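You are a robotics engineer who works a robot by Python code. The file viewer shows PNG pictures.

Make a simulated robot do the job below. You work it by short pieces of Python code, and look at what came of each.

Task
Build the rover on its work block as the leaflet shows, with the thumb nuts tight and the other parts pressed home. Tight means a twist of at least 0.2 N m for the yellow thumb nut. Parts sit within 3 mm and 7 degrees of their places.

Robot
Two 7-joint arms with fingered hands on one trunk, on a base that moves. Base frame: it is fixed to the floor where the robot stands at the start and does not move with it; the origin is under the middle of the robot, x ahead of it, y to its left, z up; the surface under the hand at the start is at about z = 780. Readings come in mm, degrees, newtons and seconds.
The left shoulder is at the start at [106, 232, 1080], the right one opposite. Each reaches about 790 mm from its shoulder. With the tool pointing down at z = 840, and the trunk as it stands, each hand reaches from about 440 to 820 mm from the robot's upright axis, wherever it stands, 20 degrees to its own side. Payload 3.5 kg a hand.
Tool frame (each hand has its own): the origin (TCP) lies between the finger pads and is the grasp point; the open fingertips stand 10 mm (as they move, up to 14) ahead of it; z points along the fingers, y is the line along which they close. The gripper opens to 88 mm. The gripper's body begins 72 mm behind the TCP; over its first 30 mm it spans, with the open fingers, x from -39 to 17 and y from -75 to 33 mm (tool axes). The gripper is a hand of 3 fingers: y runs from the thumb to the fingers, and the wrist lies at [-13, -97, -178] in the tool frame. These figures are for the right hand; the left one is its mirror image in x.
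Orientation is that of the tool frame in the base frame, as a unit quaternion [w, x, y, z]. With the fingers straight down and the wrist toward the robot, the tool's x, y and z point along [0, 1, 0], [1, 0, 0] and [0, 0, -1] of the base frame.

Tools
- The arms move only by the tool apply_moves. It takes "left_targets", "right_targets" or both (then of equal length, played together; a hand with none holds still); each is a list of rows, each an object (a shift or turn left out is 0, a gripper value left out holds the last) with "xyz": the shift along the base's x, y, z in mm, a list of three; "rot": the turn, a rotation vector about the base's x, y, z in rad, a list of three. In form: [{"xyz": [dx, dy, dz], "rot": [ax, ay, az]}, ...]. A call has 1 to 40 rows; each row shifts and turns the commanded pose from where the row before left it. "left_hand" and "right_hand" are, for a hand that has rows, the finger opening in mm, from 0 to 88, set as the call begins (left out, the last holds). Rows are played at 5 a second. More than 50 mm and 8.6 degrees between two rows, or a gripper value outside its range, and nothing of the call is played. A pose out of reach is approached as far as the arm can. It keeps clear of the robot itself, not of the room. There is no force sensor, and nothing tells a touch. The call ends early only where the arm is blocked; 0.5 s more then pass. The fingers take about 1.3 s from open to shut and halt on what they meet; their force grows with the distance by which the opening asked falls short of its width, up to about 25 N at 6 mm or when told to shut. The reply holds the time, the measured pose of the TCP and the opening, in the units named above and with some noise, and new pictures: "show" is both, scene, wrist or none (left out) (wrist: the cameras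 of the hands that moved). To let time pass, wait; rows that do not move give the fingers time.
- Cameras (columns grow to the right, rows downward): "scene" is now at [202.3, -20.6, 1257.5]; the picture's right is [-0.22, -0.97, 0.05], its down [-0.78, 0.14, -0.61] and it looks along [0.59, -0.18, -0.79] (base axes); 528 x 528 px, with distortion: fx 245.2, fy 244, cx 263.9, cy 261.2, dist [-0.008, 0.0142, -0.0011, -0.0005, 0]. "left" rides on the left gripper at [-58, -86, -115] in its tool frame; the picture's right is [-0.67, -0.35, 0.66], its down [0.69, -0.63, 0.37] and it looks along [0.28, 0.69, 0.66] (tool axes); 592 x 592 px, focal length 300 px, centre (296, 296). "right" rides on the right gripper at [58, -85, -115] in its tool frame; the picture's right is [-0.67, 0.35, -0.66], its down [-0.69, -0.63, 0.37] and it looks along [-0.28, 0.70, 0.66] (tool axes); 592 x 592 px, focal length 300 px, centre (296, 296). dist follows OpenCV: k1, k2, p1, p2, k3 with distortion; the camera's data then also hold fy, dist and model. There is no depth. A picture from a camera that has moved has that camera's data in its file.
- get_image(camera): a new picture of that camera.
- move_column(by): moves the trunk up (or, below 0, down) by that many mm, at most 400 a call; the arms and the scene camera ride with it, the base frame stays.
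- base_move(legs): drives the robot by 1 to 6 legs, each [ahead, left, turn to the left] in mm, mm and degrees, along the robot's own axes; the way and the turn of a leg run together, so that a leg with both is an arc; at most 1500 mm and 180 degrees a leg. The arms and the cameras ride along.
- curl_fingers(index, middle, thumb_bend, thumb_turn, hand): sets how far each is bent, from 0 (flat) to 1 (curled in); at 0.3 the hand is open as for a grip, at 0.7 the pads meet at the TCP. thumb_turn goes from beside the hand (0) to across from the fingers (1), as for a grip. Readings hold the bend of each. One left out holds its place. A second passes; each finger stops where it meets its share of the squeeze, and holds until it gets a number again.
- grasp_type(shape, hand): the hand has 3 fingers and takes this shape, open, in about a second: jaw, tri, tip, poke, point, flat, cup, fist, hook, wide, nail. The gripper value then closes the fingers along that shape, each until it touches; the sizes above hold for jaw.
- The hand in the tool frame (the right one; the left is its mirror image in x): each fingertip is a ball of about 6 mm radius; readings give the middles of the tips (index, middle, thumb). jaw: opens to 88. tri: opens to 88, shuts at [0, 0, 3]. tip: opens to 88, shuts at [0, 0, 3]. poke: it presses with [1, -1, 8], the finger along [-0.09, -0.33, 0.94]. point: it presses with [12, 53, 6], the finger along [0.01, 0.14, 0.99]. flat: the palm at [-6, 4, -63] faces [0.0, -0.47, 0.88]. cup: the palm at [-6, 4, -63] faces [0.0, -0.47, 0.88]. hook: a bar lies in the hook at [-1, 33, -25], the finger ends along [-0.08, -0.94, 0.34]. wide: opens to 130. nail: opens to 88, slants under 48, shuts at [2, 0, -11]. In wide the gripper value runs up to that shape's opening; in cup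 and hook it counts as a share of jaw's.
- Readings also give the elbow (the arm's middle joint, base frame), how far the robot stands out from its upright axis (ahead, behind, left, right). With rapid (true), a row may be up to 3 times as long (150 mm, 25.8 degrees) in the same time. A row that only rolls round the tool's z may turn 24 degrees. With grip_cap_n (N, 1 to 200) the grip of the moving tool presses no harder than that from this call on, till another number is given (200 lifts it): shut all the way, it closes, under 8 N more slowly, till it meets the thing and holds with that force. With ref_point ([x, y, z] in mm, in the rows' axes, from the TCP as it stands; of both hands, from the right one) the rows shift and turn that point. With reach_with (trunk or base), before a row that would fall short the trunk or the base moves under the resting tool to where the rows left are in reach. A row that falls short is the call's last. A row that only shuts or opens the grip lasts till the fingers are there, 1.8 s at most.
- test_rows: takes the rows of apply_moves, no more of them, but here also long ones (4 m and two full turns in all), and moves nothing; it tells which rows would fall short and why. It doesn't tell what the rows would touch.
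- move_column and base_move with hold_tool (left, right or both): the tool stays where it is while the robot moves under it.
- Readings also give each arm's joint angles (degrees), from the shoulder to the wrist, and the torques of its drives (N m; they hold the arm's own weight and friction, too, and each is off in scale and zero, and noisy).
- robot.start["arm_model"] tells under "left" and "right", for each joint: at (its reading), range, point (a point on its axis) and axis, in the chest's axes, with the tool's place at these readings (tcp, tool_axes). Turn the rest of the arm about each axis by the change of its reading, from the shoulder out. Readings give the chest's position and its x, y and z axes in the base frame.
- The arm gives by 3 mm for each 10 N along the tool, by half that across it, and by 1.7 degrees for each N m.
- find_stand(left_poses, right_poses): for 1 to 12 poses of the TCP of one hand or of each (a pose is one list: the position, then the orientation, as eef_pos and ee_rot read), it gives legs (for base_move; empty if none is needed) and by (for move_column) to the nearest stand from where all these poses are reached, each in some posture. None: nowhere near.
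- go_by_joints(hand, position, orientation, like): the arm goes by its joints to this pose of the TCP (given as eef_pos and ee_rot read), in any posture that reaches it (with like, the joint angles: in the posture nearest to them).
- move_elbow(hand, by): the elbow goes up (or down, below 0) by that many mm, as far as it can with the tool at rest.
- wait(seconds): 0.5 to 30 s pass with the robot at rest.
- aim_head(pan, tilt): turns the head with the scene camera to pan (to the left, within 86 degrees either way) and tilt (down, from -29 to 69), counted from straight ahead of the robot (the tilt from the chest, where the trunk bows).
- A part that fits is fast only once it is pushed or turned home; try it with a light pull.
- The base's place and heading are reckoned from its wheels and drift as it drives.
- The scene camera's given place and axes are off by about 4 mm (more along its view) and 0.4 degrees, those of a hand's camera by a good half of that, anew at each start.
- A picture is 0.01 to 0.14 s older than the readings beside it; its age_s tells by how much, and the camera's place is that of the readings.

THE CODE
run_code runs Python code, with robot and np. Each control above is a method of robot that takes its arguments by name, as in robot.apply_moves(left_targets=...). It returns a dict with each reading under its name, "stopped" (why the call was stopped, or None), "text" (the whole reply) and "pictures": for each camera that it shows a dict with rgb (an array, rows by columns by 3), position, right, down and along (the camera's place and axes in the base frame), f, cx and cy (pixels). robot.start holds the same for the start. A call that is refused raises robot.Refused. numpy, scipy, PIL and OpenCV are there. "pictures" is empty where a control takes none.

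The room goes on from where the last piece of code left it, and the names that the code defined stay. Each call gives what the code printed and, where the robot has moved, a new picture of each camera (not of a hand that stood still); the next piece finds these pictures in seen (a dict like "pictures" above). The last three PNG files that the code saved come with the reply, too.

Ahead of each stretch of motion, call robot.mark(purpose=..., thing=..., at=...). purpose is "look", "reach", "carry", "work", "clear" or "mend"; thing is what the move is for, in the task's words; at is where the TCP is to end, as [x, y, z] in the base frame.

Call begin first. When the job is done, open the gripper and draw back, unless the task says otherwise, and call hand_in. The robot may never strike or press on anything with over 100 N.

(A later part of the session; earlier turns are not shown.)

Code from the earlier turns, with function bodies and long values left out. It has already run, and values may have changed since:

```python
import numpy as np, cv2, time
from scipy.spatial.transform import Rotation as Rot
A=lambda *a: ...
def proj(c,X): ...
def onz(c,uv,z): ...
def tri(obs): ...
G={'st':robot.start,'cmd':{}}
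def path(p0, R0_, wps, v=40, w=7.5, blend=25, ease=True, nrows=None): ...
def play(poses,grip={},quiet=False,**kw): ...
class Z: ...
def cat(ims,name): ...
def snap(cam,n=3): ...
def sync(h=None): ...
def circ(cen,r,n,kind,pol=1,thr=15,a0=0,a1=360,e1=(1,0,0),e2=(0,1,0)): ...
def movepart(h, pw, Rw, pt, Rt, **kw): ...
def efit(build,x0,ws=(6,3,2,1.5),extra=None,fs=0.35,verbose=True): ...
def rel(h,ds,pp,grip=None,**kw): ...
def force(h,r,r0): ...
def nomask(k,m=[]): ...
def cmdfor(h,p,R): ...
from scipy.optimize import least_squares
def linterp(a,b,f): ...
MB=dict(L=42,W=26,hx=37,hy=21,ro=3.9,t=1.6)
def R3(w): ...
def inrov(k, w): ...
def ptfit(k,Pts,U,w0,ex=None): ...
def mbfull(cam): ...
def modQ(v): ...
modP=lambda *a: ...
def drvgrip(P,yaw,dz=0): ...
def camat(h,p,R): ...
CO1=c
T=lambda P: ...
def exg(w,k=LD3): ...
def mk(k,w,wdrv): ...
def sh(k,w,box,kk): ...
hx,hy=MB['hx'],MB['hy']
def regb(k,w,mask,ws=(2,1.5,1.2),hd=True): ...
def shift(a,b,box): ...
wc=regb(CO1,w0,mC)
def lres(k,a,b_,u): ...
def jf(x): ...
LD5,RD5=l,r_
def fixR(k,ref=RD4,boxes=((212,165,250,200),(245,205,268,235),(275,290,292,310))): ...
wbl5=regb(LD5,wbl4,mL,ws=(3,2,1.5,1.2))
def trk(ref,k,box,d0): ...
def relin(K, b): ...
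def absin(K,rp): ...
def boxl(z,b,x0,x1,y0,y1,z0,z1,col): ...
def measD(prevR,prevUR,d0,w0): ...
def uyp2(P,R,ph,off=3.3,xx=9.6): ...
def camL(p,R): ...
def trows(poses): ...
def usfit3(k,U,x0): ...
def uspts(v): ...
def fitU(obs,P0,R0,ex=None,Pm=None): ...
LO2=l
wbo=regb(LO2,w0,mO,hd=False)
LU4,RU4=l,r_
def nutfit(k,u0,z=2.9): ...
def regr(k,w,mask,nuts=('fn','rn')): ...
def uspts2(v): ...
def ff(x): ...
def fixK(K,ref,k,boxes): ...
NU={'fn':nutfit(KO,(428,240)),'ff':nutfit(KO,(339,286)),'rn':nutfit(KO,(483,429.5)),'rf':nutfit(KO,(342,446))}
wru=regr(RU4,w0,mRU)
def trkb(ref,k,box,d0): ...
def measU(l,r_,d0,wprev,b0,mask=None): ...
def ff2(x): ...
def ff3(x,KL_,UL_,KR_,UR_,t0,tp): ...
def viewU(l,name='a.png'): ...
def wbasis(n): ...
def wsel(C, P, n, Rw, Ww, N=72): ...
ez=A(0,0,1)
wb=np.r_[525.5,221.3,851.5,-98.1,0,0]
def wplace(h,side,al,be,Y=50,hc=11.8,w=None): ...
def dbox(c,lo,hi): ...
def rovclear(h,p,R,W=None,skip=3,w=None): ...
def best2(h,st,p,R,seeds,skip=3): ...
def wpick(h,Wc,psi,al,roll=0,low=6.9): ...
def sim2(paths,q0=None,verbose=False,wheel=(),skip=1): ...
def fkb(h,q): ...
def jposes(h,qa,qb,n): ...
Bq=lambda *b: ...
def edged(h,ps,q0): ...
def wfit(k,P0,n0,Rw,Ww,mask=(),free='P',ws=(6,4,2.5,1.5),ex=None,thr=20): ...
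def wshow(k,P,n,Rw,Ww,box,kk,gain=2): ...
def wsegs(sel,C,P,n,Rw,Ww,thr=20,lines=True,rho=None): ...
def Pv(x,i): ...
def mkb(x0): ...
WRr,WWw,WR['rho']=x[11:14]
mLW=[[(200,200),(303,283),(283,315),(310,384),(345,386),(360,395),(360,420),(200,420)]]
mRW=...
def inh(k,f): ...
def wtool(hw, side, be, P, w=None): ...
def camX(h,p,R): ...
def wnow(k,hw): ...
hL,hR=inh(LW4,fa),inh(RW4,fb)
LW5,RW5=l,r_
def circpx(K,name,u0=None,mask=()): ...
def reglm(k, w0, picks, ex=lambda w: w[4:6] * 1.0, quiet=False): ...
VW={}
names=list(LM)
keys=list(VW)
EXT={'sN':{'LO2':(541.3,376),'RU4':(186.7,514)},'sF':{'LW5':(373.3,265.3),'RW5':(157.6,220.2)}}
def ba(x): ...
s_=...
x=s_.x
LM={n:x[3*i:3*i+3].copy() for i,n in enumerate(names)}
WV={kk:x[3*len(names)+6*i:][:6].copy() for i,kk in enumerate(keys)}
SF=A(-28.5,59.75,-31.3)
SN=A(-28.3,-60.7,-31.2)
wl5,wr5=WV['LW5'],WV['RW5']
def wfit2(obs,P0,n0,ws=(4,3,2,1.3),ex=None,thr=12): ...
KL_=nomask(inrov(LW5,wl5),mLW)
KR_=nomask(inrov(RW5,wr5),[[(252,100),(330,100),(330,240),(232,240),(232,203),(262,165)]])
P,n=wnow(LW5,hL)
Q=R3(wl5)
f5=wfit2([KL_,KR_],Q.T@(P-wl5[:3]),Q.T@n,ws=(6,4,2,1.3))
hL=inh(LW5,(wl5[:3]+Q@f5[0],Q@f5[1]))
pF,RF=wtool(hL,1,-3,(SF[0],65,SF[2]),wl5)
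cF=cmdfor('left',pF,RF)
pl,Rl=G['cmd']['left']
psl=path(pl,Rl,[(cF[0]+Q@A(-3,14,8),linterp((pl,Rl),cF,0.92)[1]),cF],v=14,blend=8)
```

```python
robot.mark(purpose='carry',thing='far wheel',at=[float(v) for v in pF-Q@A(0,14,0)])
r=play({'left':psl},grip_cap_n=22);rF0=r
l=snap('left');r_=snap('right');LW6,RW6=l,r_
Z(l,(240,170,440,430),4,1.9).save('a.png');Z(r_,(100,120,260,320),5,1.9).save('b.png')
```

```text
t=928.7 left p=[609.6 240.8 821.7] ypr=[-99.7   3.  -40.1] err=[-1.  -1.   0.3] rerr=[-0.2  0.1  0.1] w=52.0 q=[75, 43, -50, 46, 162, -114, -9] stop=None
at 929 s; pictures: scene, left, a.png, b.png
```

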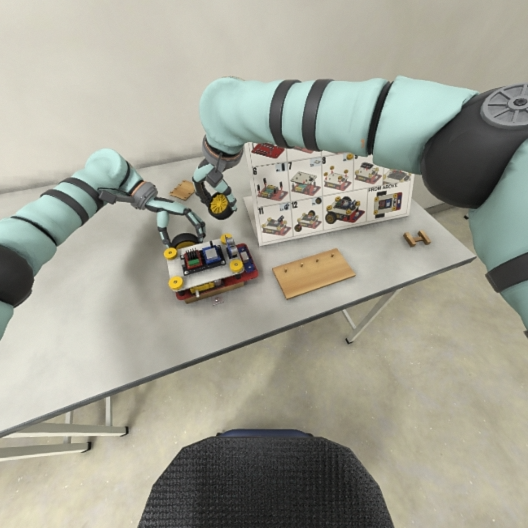

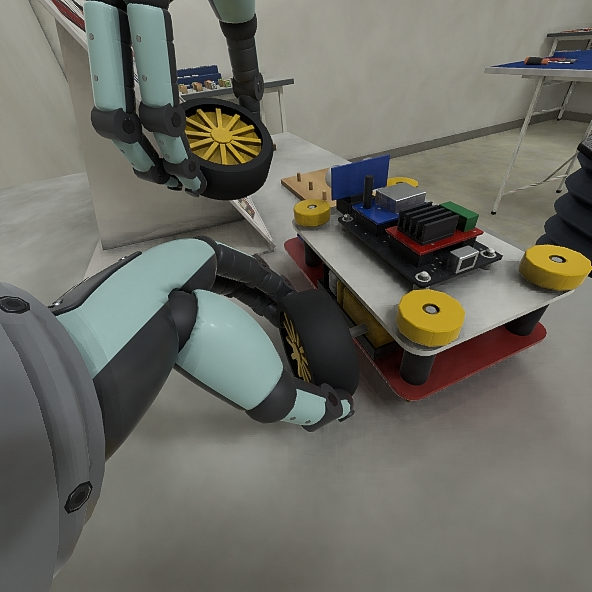

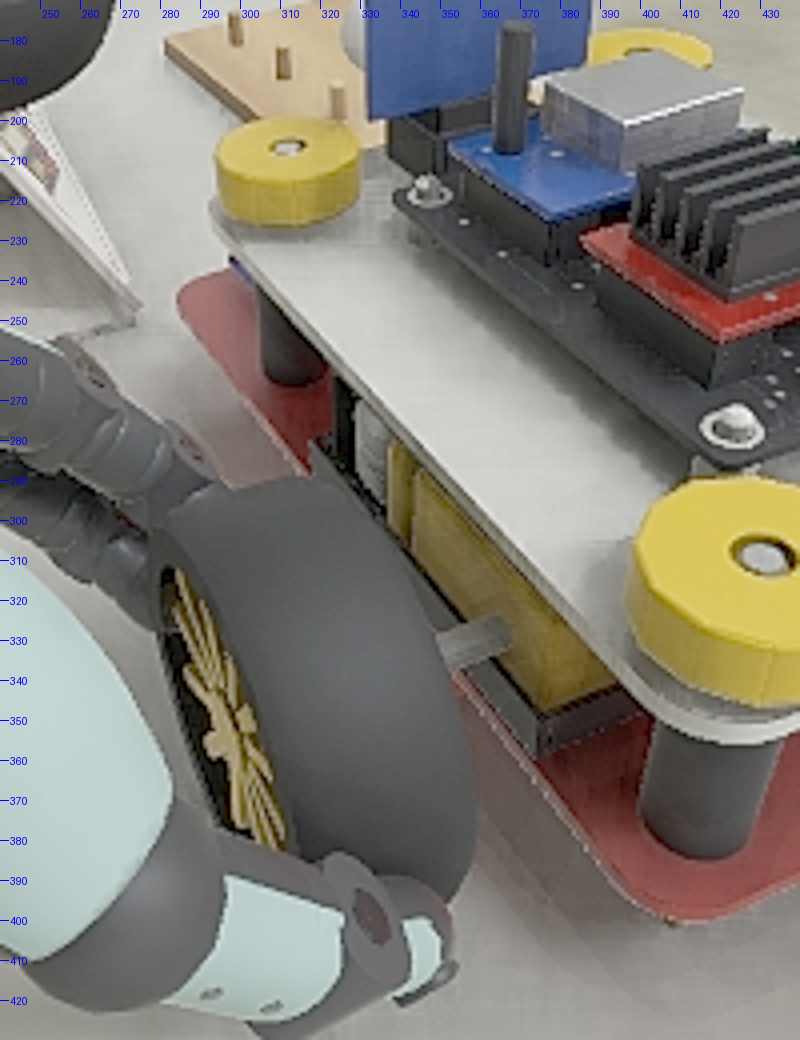

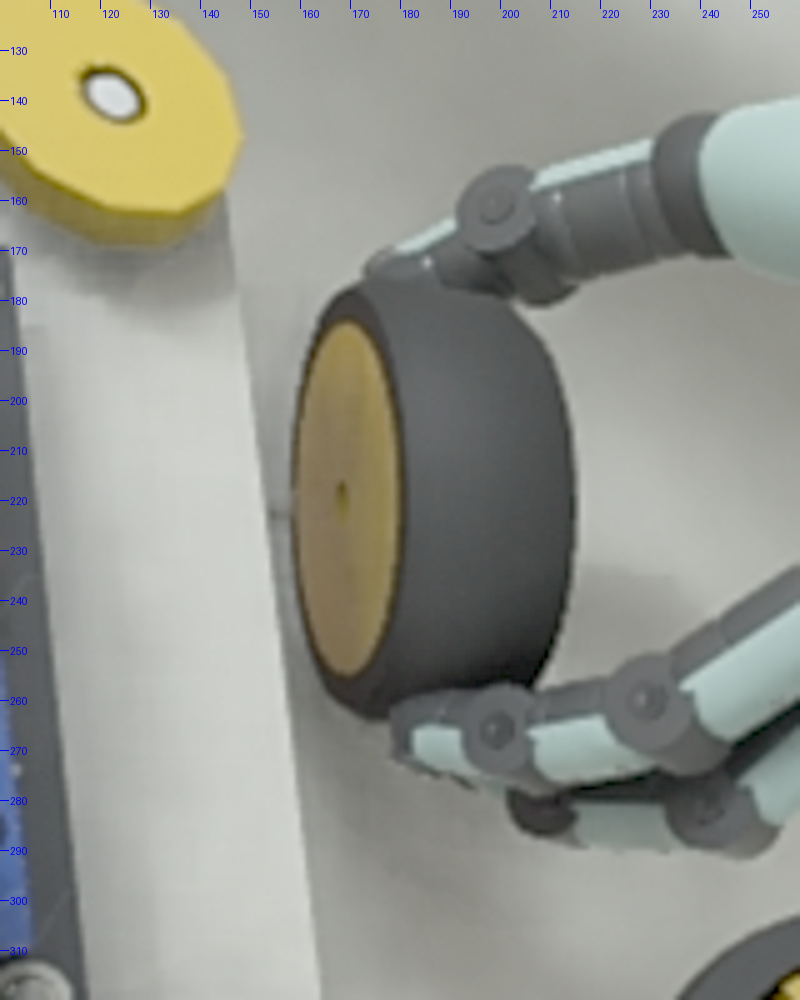

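```python
wl6,UL6_=reglm(LW6,wl5,{'rn':(555,259),'rf':(431,309),'ff':(312,206.7),'a':(488,251),'b':(423,276.5),'d':(347.3,218)},ex=lambda w:w[4:6]*0.5)
def regR(k,w0): return reglm(k,w0,{'rf':None,'ff':None,'b':None,'d':None},ex=lambda w:np.r_[(w[4:6]-wr5[4:6])*5,(w[3]-wr5[3])*0.5])[0]
wr6=regR(RW6,wr5)
mL6=[[(200,200),(303,283),(292,298),(279,306),(279,328),(284,362),(295,376),(312,384),(345,386),(360,395),(360,420),(200,420)],[(346,322),(368,318),(370,338),(350,342)]]
mR6=[[(170,165),(230,150),(230,184),(202,184),(196,178),(172,178)],[(176,257),(230,250),(230,300),(176,290)]]
YD_={'r':23.6,'h':1.0}
def wfit3(KL_,KR_,P0,n0,ws=(4,3,2,1.3),freeY=False):
    a,b,n0=wbasis(n0)
    def un(x):
        n=n0+a*x[3]/57.3+b*x[4]/57.3;return P0+x[:3],n/np.linalg.norm(n),WRr,WWw
    def bl(x,sls):
        P,n,_,_=un(x);aa,bb,n=wbasis(n);o=[(k,wsegs(sl,k['position'],*un(x),thr=10)) for k,sl in zip((KL_,KR_),sls)]
        return o+[(nomask(KR_,KR_.get('mask2',[])),[circ(P+n*(YD_['h']+x[5]),YD_['r']+x[6],48,'yel',1,10,e1=aa,e2=bb)])]
    x=np.zeros(7)
    for w_ in (ws[:2],ws[2:]):
        sls=[wsel(k['position'],*un(x),N=96) for k in (KL_,KR_)]
        x=efit(lambda x:bl(x,sls),x,ws=w_,extra=lambda x:np.r_[x[3:5]*0.02,x[5:]*(0.01 if freeY else 20)],verbose=w_==ws[2:])
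    if freeY: YD_['h']+=x[5];YD_['r']+=x[6]
    P,n=un(x)[:2];print('wheel P',P.round(2),'n',np.degrees(n[[0,2]]).round(1));return un(x)
KL_=nomask(inrov(LW6,wl6),mL6);KR_=nomask(inrov(RW6,wr6),mR6)
P,n=wnow(LW6,hL);Q=R3(wl6);f6=wfit3(KL_,KR_,Q.T@(P-wl6[:3]),Q.T@n,ws=(6,4,2,1.3),freeY=True);print(YD_)
zl=wshow(KL_,*f6,(260,270,390,420),6,2.3);zr=wshow(KR_,*f6,(140,165,230,275),8,2)
for z in (zl,zr):
    z.dot(f6[0]+f6[1]*YD_['h'],(0,255,0,255));z.line([SF,SF-A(0,14,0)],(0,255,255,255))
    for sg in(-1,1):
        v=np.cross(A(0,1,0),z.c['position']-SF);v*=2.65*sg/np.linalg.norm(v);z.line([SF+v,SF+v-A(0,14,0)],(0,255,255,140))
cat([zl.im,zr.im],'a.png')
```

```text
ptfit [525.38 220.43 849.14 -97.16  -0.21  -0.2 ] 2.03
  weak a 0.3
ptfit [525.95 221.37 849.23 -97.59   0.21  -0.05] 0.29
ptfit [524.42 221.8  851.16 -96.93   0.07   0.03] 0.08
fit [ 0.02 -0.04 -0.52 -1.86 -1.7  -0.05 -0.41] n 146 / 253 med 0.16 sd [0.06 0.04 0.08 0.09 0.09 0.05 0.07]
wheel P [-28.65  65.5  -30.21] n [1.3 2.1]
{'r': np.float64(23.19377381442357), 'h': np.float64(0.9482383366439335)}
at 929 s; pictures: a.png
```

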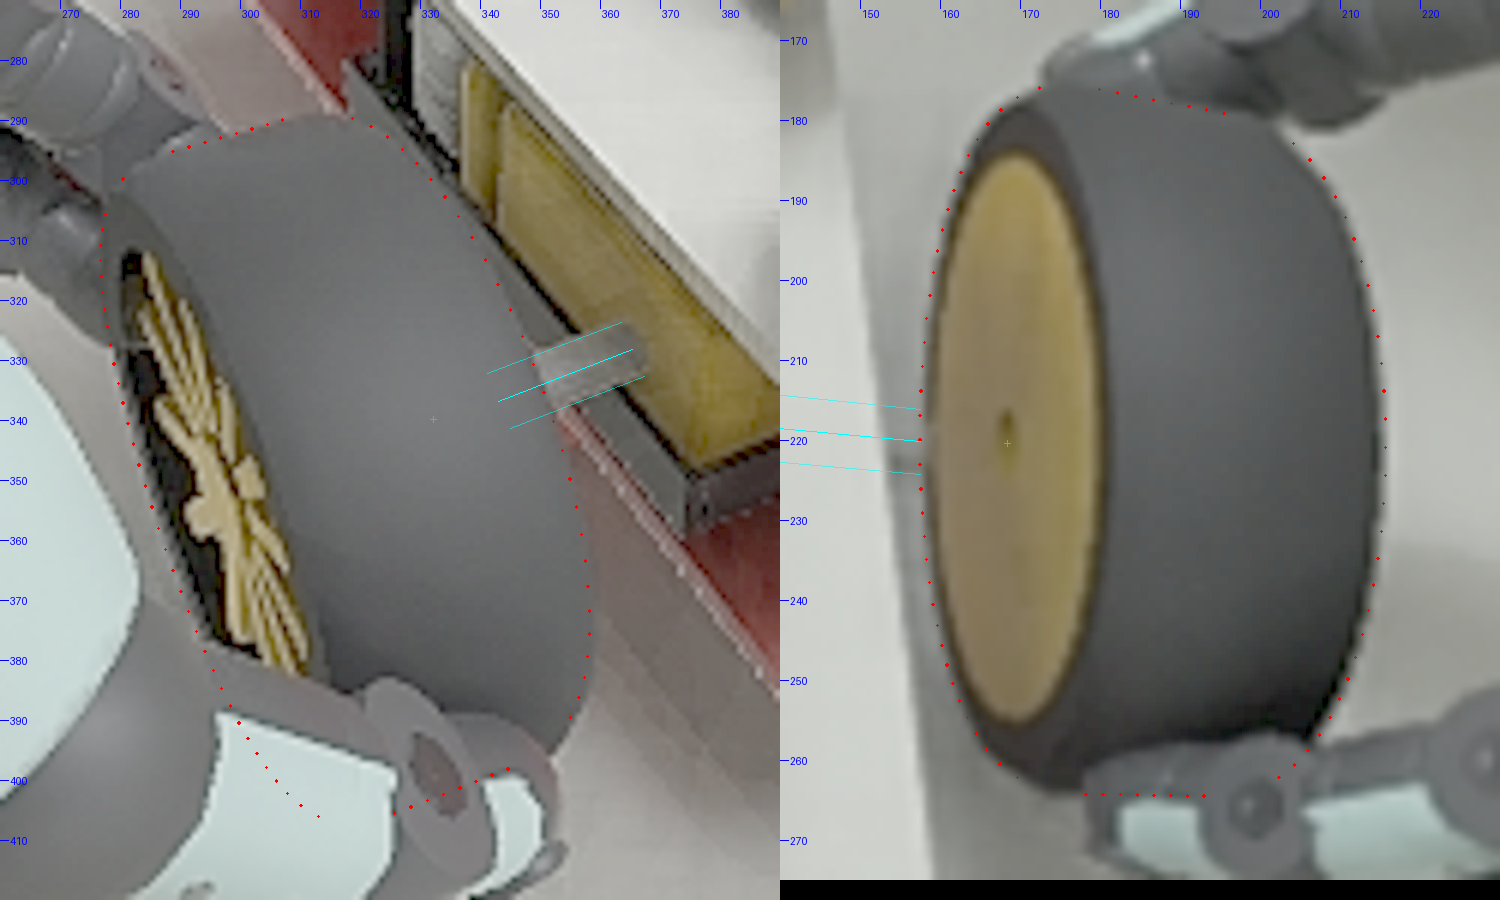

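```python
def wmove(h,f,Pt,nt,w,**kw):
    Q=R3(w);ax=np.cross(f[1],nt);D=Rot.from_rotvec(Q@ax/max(np.linalg.norm(ax),1e-9)*np.arcsin(np.linalg.norm(ax))).as_matrix()
    return movepart(h,w[:3]+Q@f[0],np.eye(3),w[:3]+Q@A(Pt),D,**kw)
def measF(f0,wl0,wr0,name='a.png'):
    l=snap('left');r_=snap('right')
    wl_=reglm(l,wl0,{n:None for n in('rn','rf','ff','b','d')},ex=lambda w:(w[4:6]-wl6[4:6])*1.5)[0];wr_=regR(r_,wr0)
    KL_=nomask(inrov(l,wl_),mL6[:1]+[[(346,318),(368,318),(370,342),(350,345)]]);KR_=inrov(r_,wr_);d=proj(KR_,f0[0])-proj(KR_,f6[0]);KR_=nomask(KR_,[(A(m)+d).tolist() for m in mR6]+[[(0,100),(146.5,150),(161,300),(0,300)]]);KR_['mask2']=KR_['mask'][2:]
    f=wfit3(KL_,KR_,*f0[:2])
    zl=wshow(KL_,*f,(260,270,390,420),6,2.3);zr=wshow(KR_,*f,(130,160,220,270),8,2)
    for z in (zl,zr): z.dot(f[0]+f[1]*YD_['h'],(0,255,0,255));z.line([SF,SF-A(0,14,0)],(0,255,255,255))
    cat([zl.im,zr.im],name);return f,wl_,wr_,l,r_
ey=A(0,1,0)
r=wmove('left',f6,(SF[0],60.6,SF[2]),ey,wl6,v=5,w=3,grip_cap_n=22);rF1=r
f7,wl7,wr7,LW7,RW7=measF((A(SF[0],60.6,SF[2]),ey),wl6,wr6)
```

```text
Traceback (most recent call last):
  File "code629", line 13, in <module>
    r=wmove('left',f6,(SF[0],60.6,SF[2]),ey,wl6,v=5,w=3,grip_cap_n=22);rF1=r
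TypeError: wmove() got multiple values for argument 'w'
at 929 s; pictures: none, as the robot has not moved
```

```python
def wmove(h,f,Pt,nt,wf,**kw):
    Q=R3(wf);ax=np.cross(f[1],nt);D=Rot.from_rotvec(Q@ax/max(np.linalg.norm(ax),1e-9)*np.arcsin(np.linalg.norm(ax))).as_matrix()
    return movepart(h,wf[:3]+Q@f[0],np.eye(3),wf[:3]+Q@A(Pt),D,**kw)
r=wmove('left',f6,(SF[0],60.6,SF[2]),ey,wl6,v=5,w=3,grip_cap_n=22);rF1=r
f7,wl7,wr7,LW7,RW7=measF((A(SF[0],60.6,SF[2]),ey),wl6,wr6)
```

```text
t=929.6 left p=[605.1 244.1 821.7] ypr=[-98.7   3.  -42.1] err=[-0.7  1.5  1.9] rerr=[-0.2  0.  -0.3] w=52.0 q=[73, 43, -47, 47, 161, -115, -6] stop=None
ptfit [526.65 223.01 850.25 -97.49   0.18   0.01] 0.21
ptfit [524.45 221.77 851.26 -96.85   0.07   0.04] 0.29
fit [-0.55 -0.7   0.89  0.63 -0.61  0.01 -0.  ] n 105 / 253 med 0.14 sd [0.07 0.03 0.07 0.11 0.1  0.01 0.01]
wheel P [-29.05  59.9  -30.41] n [ 0.6 -0.6]
at 930 s; pictures: scene, left, a.png
```

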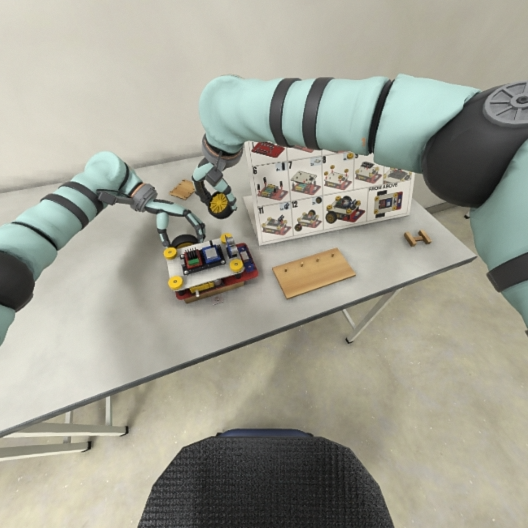

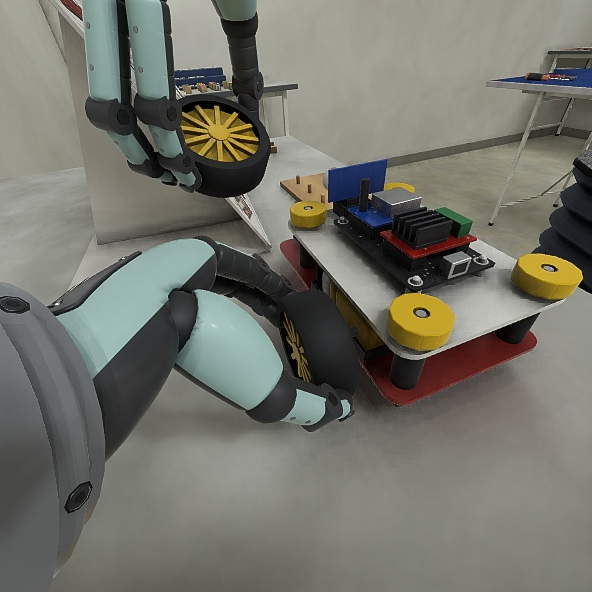

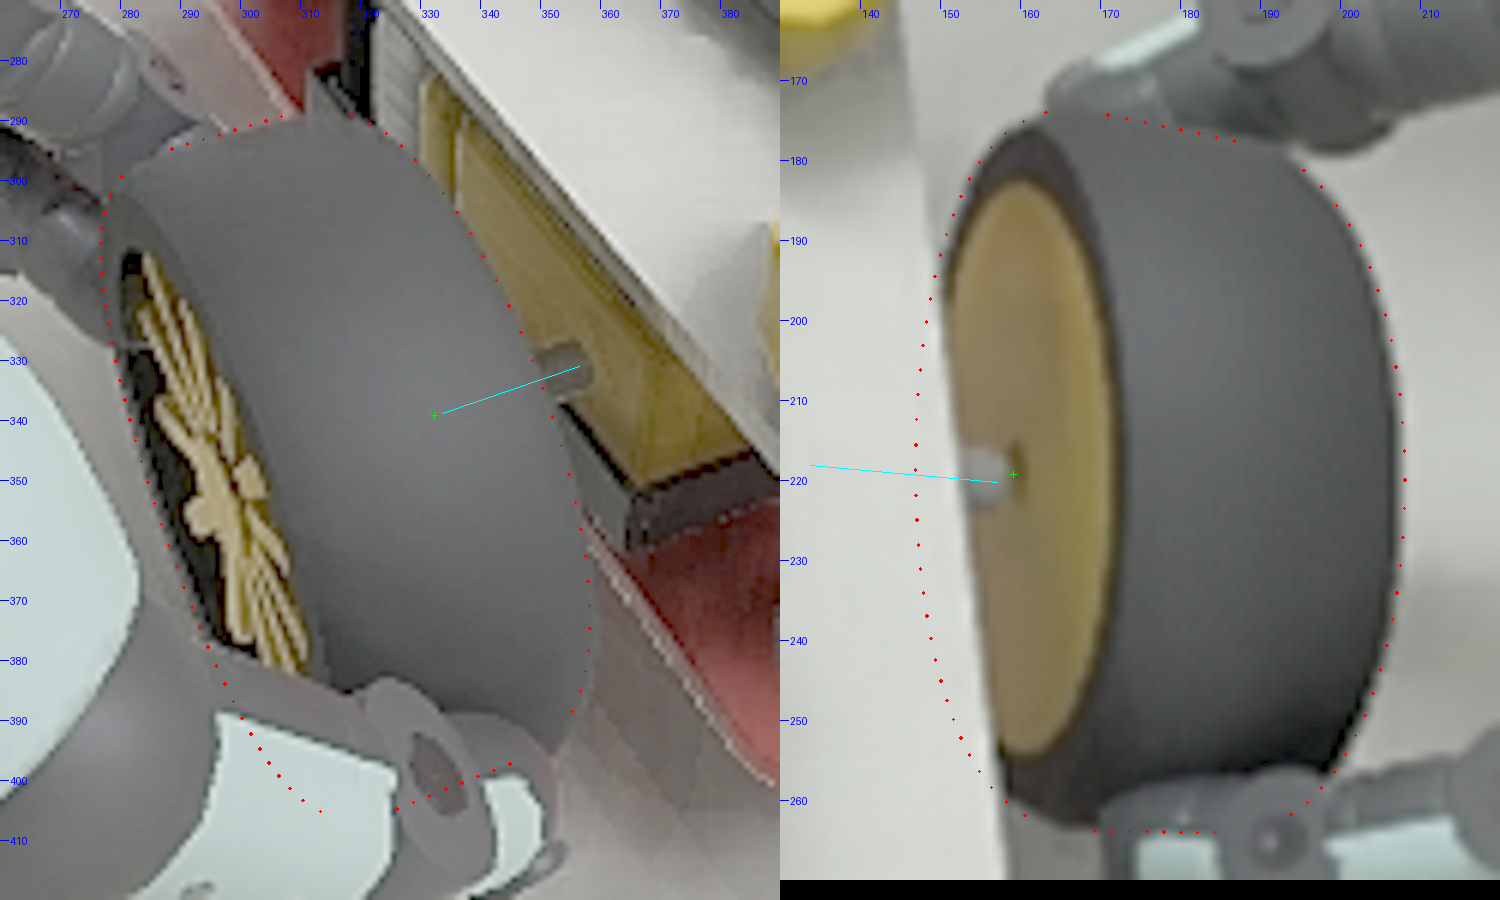

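```python
r=rel('left',[(0.55,0,-0.9)],wl7,grip_cap_n=22);rF1=r
f8,wl8,wr8,LW8,RW8=measF((A(SF[0],59.9,SF[2]),f7[1]),wl7,wr7)
```

```text
t=930.3 left p=[605.1 241.7 819. ] ypr=[-98.7   3.1 -42.2] err=[-0.6 -0.4 -0. ] rerr=[-0.2  0.1 -0.3] w=52.0 q=[72, 42, -44, 47, 160, -117, -4] stop=None
  weak rn 0.4
ptfit [526.54 221.42 848.86 -97.14   0.12  -0.01] 0.35
ptfit [524.38 221.73 851.25 -96.88   0.07   0.03] 0.14
fit [ 0.05  0.27 -0.31 -0.16  0.1   0.01 -0.  ] n 101 / 253 med 0.13 sd [0.06 0.03 0.07 0.11 0.09 0.01 0.01]
wheel P [-28.45  60.17 -31.61] n [ 0.5 -0.5]
at 930 s; pictures: scene, a.png
```

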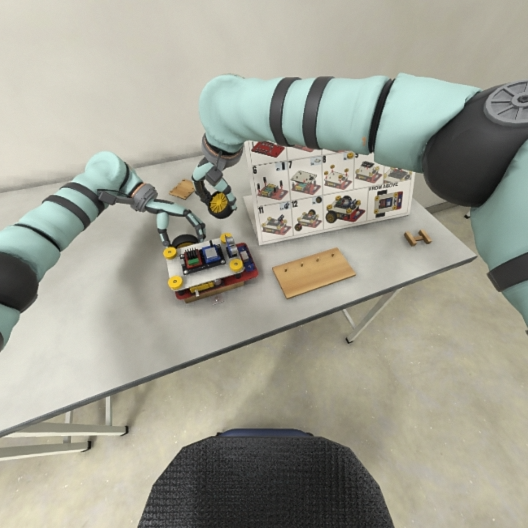

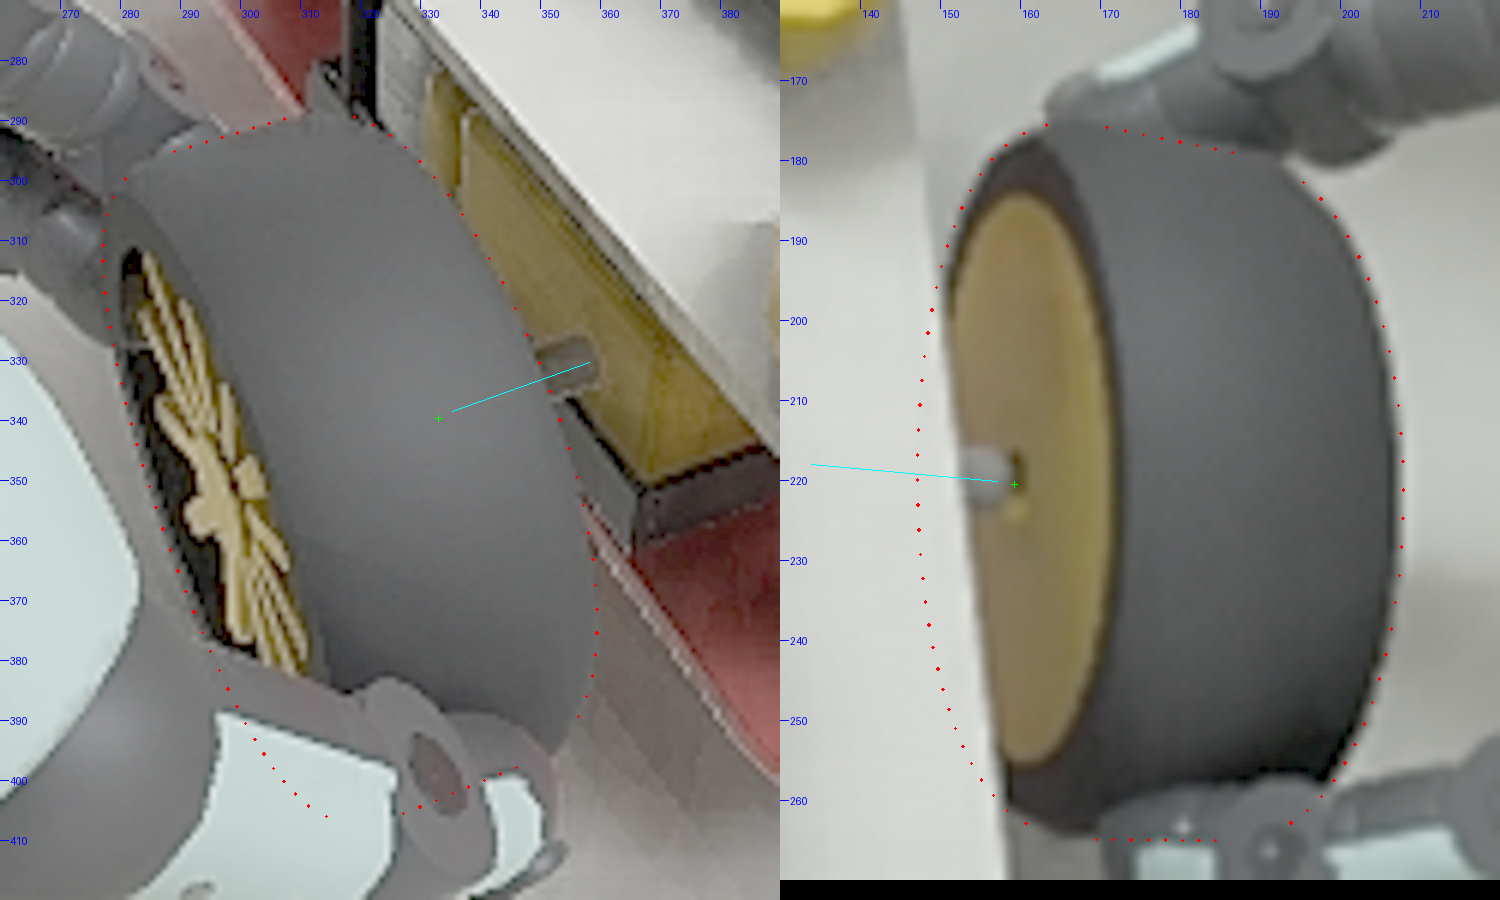

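```python
robot.mark(purpose='work',thing='far wheel',at=[594.,243.,819.])
r=rel('left',[(0,-1.3,0.1),(0,-2.8,0.1),(0,-4.3,0.1)],wl8,grip_cap_n=22);print('F',force('left',r,rF1))
f9,wl9,wr9,LW9,RW9=measF((A(SF[0],56,SF[2]),f8[1]),wl8,wr8)
```

```text
t=931.3 left p=[601.3 242.4 820.2] ypr=[-98.7   3.  -42.1] err=[-0.2 -0.2  1.2] rerr=[-0.2  0.  -0.3] w=51.6 q=[70, 41, -38, 49, 156, -119, -1] stop=None
F [-0.9  0.9 -0.1]
ptfit [526.44 221.54 849.78 -97.39   0.16   0.03] 0.17
ptfit [524.32 221.83 851.07 -96.91   0.07   0.03] 0.22
fit [ 0.07  0.51  0.27  2.07  0.08  0.   -0.  ] n 81 / 253 med 0.07 sd [0.07 0.03 0.07 0.11 0.12 0.01 0.01]
wheel P [-28.43  56.51 -31.03] n [ 0.4 -2.5]
at 931 s; pictures: scene, left, a.png
```

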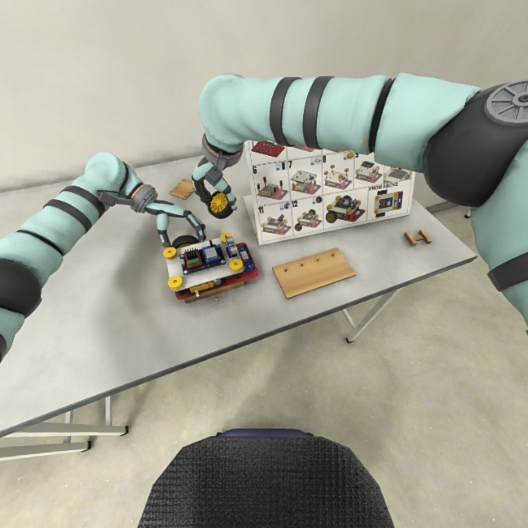

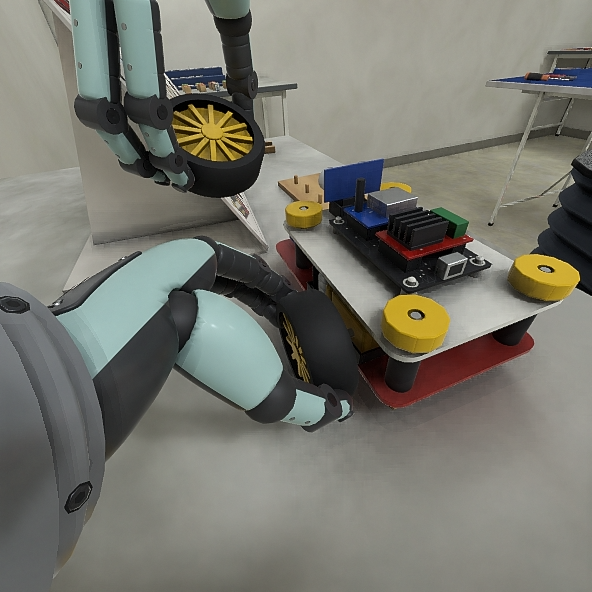

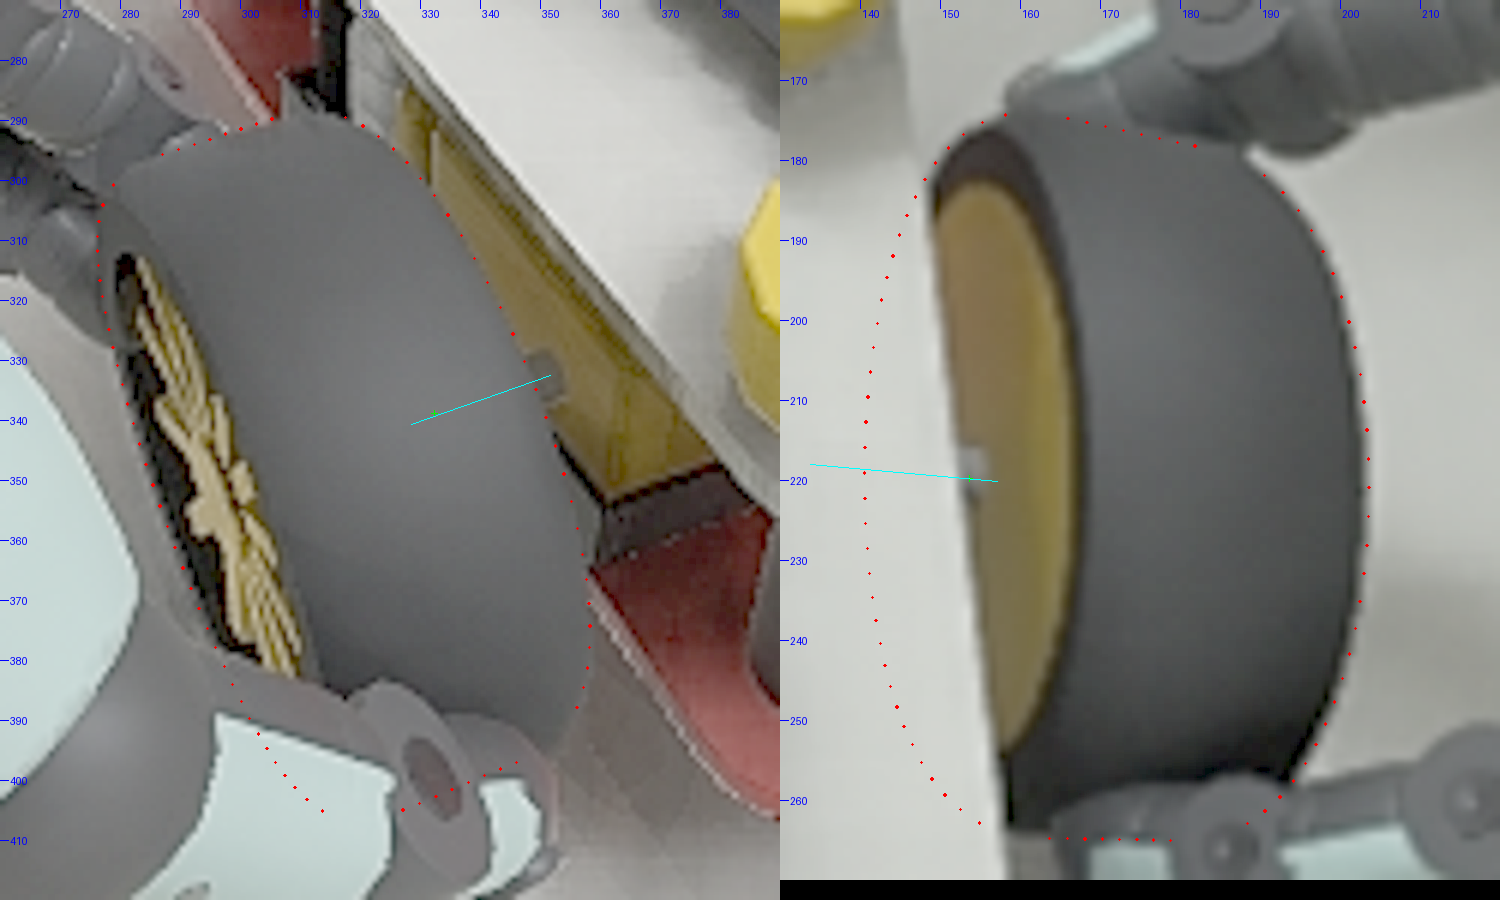

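```python
r=rel('left',[(0,-1.8,0.35),(0,-3.7,0.45),(0,-5.5,0.45)],wl9,grip_cap_n=22);print('F',force('left',r,rF1))
f10,wl10,wr10,LW10,RW10=measF((A(SF[0],51.2,SF[2]),ey),wl9,wr9)
```

```text
t=932.1 left p=[595.4 244.1 822.4] ypr=[-98.7   3.  -42. ] err=[-0.6  0.7  2.9] rerr=[-0.2 -0.1 -0.3] w=51.6 q=[67, 41, -33, 52, 153, -121, 2] stop=None
F [-0.8  0.9  1.2]
ptfit [526.51 222.7  850.66 -97.44   0.16   0.03] 0.18
ptfit [524.36 221.78 851.27 -96.85   0.07   0.03] 0.09
fit [ 0.19 -0.73  1.01  0.28 -0.62  0.    0.  ] n 67 / 253 med 0.1 sd [0.1  0.04 0.07 0.11 0.19 0.01 0.01]
wheel P [-28.31  50.47 -30.29] n [ 0.6 -0.3]
at 932 s; pictures: scene, left, a.png
```

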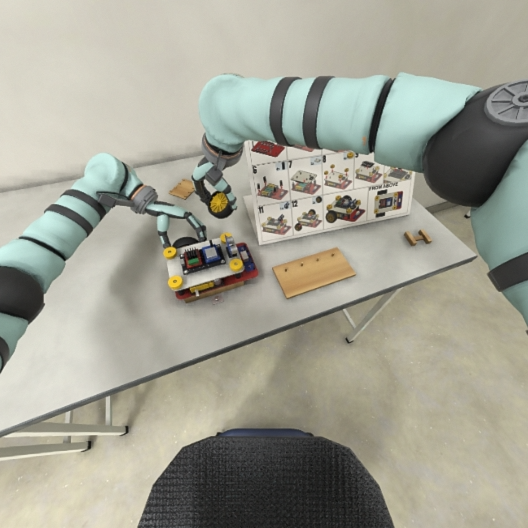

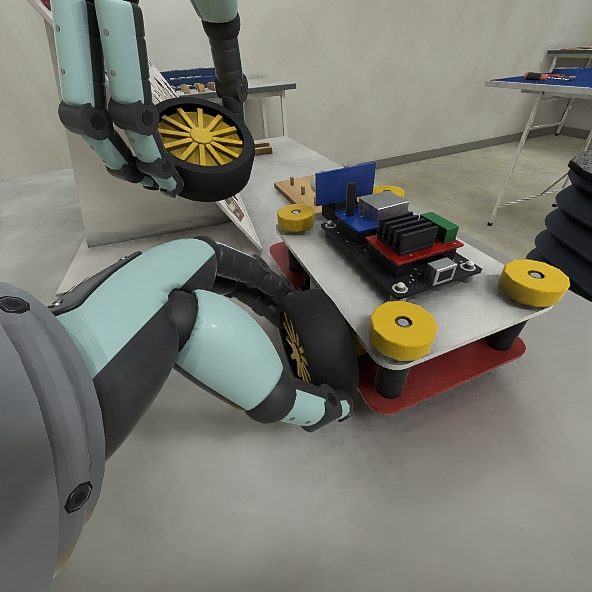

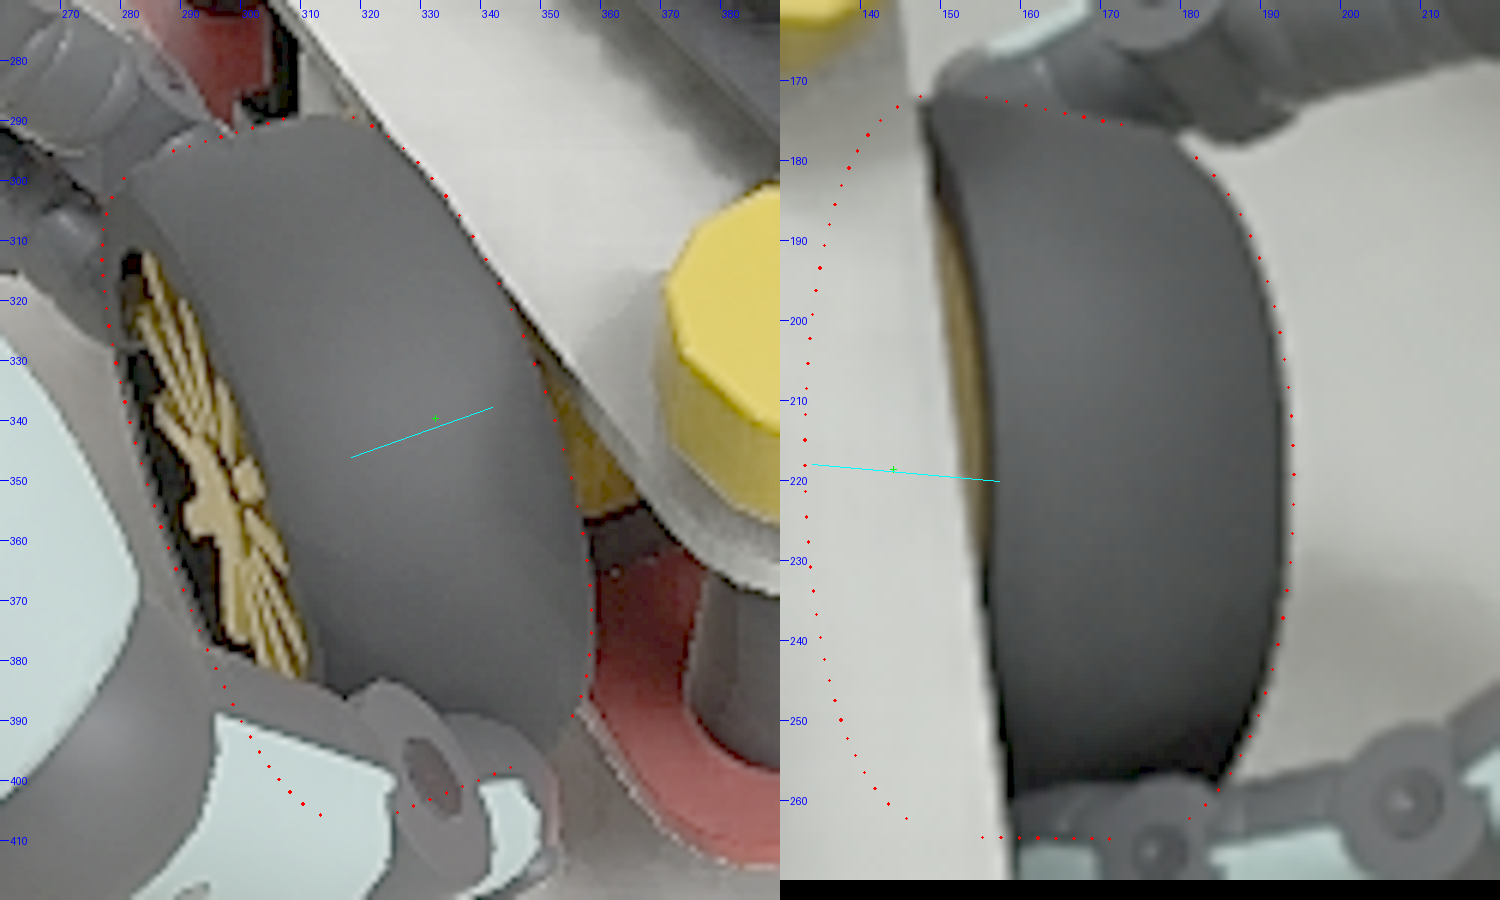

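```python
KLn=nomask(inrov(LW10,wl10),[[(100,40),(172,100),(172,140),(190,175),(185,205),(100,205)],[(215,60),(255,60),(255,125),(218,105)]]);KRn=nomask(inrov(RW10,wr10),mRW)
P,n=wnow(RW10,hR);Q=R3(wr10);fr=wfit2([KLn,KRn],Q.T@(P-wr10[:3]),Q.T@n,ws=(6,4,2,1.3))
hR=inh(RW10,(wr10[:3]+Q@fr[0],Q@fr[1]));print(hR)
cat([wshow(KLn,*fr,(140,85,265,210),7,2.3).im,wshow(KRn,*fr,(205,285,355,435),6,2).im],'a.png')
pr,Rr=G['cmd']['right']
for be in (-25,-10):
    pN,RN=wtool(hR,-1,be,(SN[0],-66.5,SN[2]),wr10);cN=cmdfor('right',pN,RN);li=lambda f:linterp((pr,Rr),cN,f)[1]
    psr=path(pr,Rr,[(Bq(58,10,72),li(0.15)),(Bq(15,-88,45),li(0.65)),(cN[0]+Q@A(2,-16,16),li(0.97)),cN],v=28,blend=18)
    q=sim2({'right':psr},verbose=be==-25,wheel=('left','right'),skip=1);print(trows({'right':psr}));print('cam',(Q.T@(camX('right',pN,RN)['position']-wr10[:3])).round())
```

```text
fit [ 0.12  0.2  -0.41  1.87 -1.86] n 99 / 205 med 0.15 sd [0.04 0.06 0.04 0.3  0.15]
(array([-7.43,  1.34, 14.36]), array([ 0.42,  0.  , -0.91]))
0 [-32, 67, -32] [1, 12, 129, 256, 60, 18, 287] [63, 73, 55] [1, 47, 96, 392, 168, 54, 219] 39
1 [-32, 67, -32] [1, 13, 129, 256, 60, 18, 286] [61, 52, 61] [1, 50, 112, 417, 174, 52, 232] 47
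2 [-32, 67, -32] [1, 13, 129, 256, 60, 18, 285] [59, 25, 68] [1, 53, 132, 448, 180, 48, 227] 63
3 [-32, 67, -32] [1, 14, 129, 256, 60, 18, 284] [55, 3, 70] [1, 49, 152, 474, 181, 45, 198] 75
4 [-32, 67, -32] [1, 14, 129, 256, 60, 18, 283] [48, -13, 66] [1, 43, 169, 495, 175, 42, 173] 81
5 [-32, 67, -32] [1, 14, 129, 256, 60, 18, 283] [41, -30, 61] [1, 36, 184, 516, 168, 42, 150] 87
6 [-32, 67, -32] [1, 14, 129, 256, 60, 18, 282] [33, -46, 57] [1, 31, 197, 538, 161, 40, 128] 91
7 [-32, 67, -32] [1, 15, 129, 256, 60, 18, 282] [26, -62, 52] [1, 26, 210, 559, 153, 46, 104] 98
8 [-32, 67, -32] [1, 15, 129, 256, 60, 18, 282] [19, -78, 48] [1, 21, 222, 580, 144, 54, 81] 106
9 [-32, 67, -32] [1, 15, 129, 256, 60, 18, 281] [11, -89, 38] [1, 18, 229, 592, 129, 55, 63] 109
10 [-32, 67, -32] [1, 15, 129, 256, 60, 18, 281] [1, -93, 23] [1, 17, 227, 595, 109, 51, 51] 104
11 [-32, 67, -32] [1, 15, 129, 256, 60, 18, 281] [-9, -96, 7] [1, 17, 227, 598, 87, 51, 40] 101
12 [-32, 67, -32] [1, 15, 129, 256, 60, 18, 280] [-19, -99, -9] [1, 18, 227, 601, 66, 56, 31] 99
13 [-32, 67, -32] [1, 16, 129, 256, 60, 18, 280] [-24, -93, -23] [1, 20, 221, 595, 49, 53, 33] 91
14 [-32, 67, -32] [1, 16, 129, 256, 60, 18, 280] [-25, -84, -32] [1, 22, 213, 586, 39, 45, 40] 82
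rows 15 [ok,joint,easel,wall,table,rover,self] {'left': [1, 12, 129, 256, 60, 18, 280], 'right': [1, 17, 96, 392, 39, 40, 31], 'd': 39} {'left': [67, 37, -25, 50, 148, -126, 6], 'right': [97, 23, -97, 122, 35, -78, 20]}
every row is in reach
right fingertips at the last pose, as now bent (base frame): [[452.0, 284.0, 801.0], [458.0, 289.0, 813.0], [447.0, 227.0, 834.0]]
cam [  53. -211.    2.]
rows 15 [ok,joint,easel,wall,table,rover,self] {'left': [1, 12, 129, 256, 60, 18, 280], 'right': [1, 14, 96, 391, 44, 43, 38], 'd': 39} {'left': [67, 37, -25, 50, 148, -126, 6], 'right': [90, 28, -95, 123, 17, -68, 26]}
every row is in reach
right fingertips at the last pose, as now bent (base frame): [[452.0, 288.0, 808.0], [458.0, 290.0, 821.0], [447.0, 224.0, 826.0]]
cam [  59. -211.  -20.]
at 932 s; pictures: scene, a.png
```

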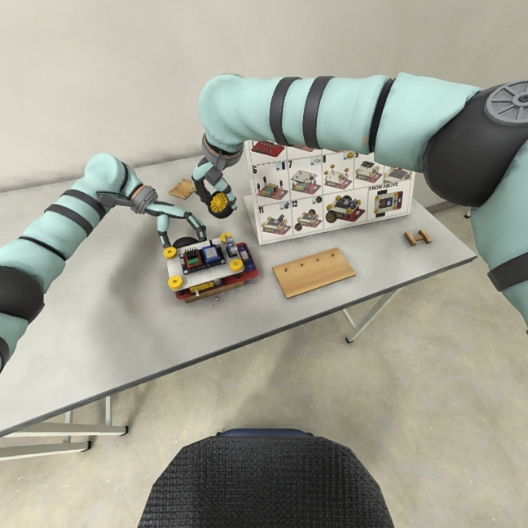

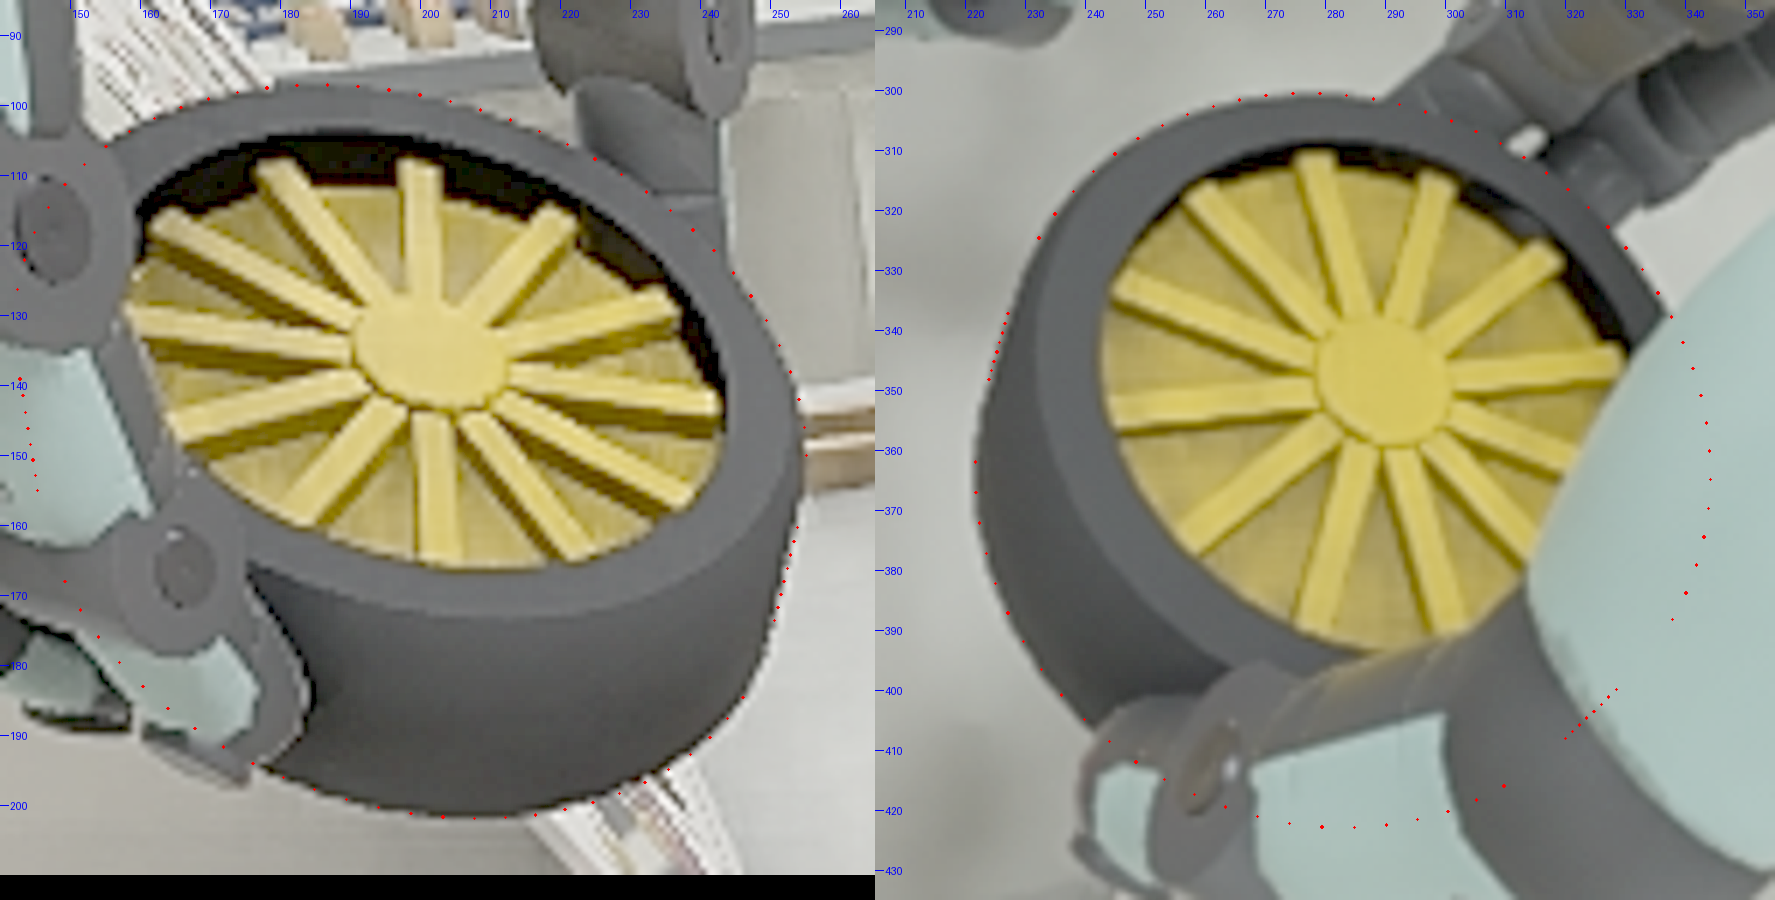

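```python
pN,RN=wtool(hR,-1,-25,(SN[0],-67.5,SN[2]),wr10);cN=cmdfor('right',pN,RN);li=lambda f:linterp((pr,Rr),cN,f)[1]
psr=path(pr,Rr,[(Bq(58,10,72),li(0.15)),(Bq(15,-88,45),li(0.65)),(cN[0]+Q@A(2,-15,16),li(0.97)),cN],v=28,blend=18)
pl,Rl=G['cmd']['left']
robot.mark(purpose='carry',thing='near wheel',at=[float(v) for v in pN+Q@A(0,17,0)])
r=play({'right':psr,'left':[(pl-ez*0.4,Rl)]},grip_cap_n=22);rN0=r
l=snap('left');r_=snap('right');s=snap('scene');LN1,RN1,SN1=l,r_,s
Z(l,(400,170,592,330),5.5,1.8).save('a.png');Z(r_,(130,180,430,470),3.5,1.8).save('b.png');Z(s,(150,220,280,350),7,1.6).save('c.png')
```

```text
t=935.6 right p=[444.  256.5 819.2] ypr=[ 83.7 -25.2 -64.6] err=[-0.6 -1.9 -0.7] rerr=[-0.2  0.2  0.2] w=52.7 q=[118, 18, -112, 122, 32, -72, 42] stop=None
t=935.6 left p=[595.7 243.5 820.5] ypr=[-98.7   3.  -42.1] err=[-0.3  0.2  1.4] rerr=[-0.2  0.  -0.3] w=51.6 q=[68, 40, -33, 52, 153, -121, 2] stop=None
at 936 s; pictures: scene, right, a.png, b.png, c.png
```

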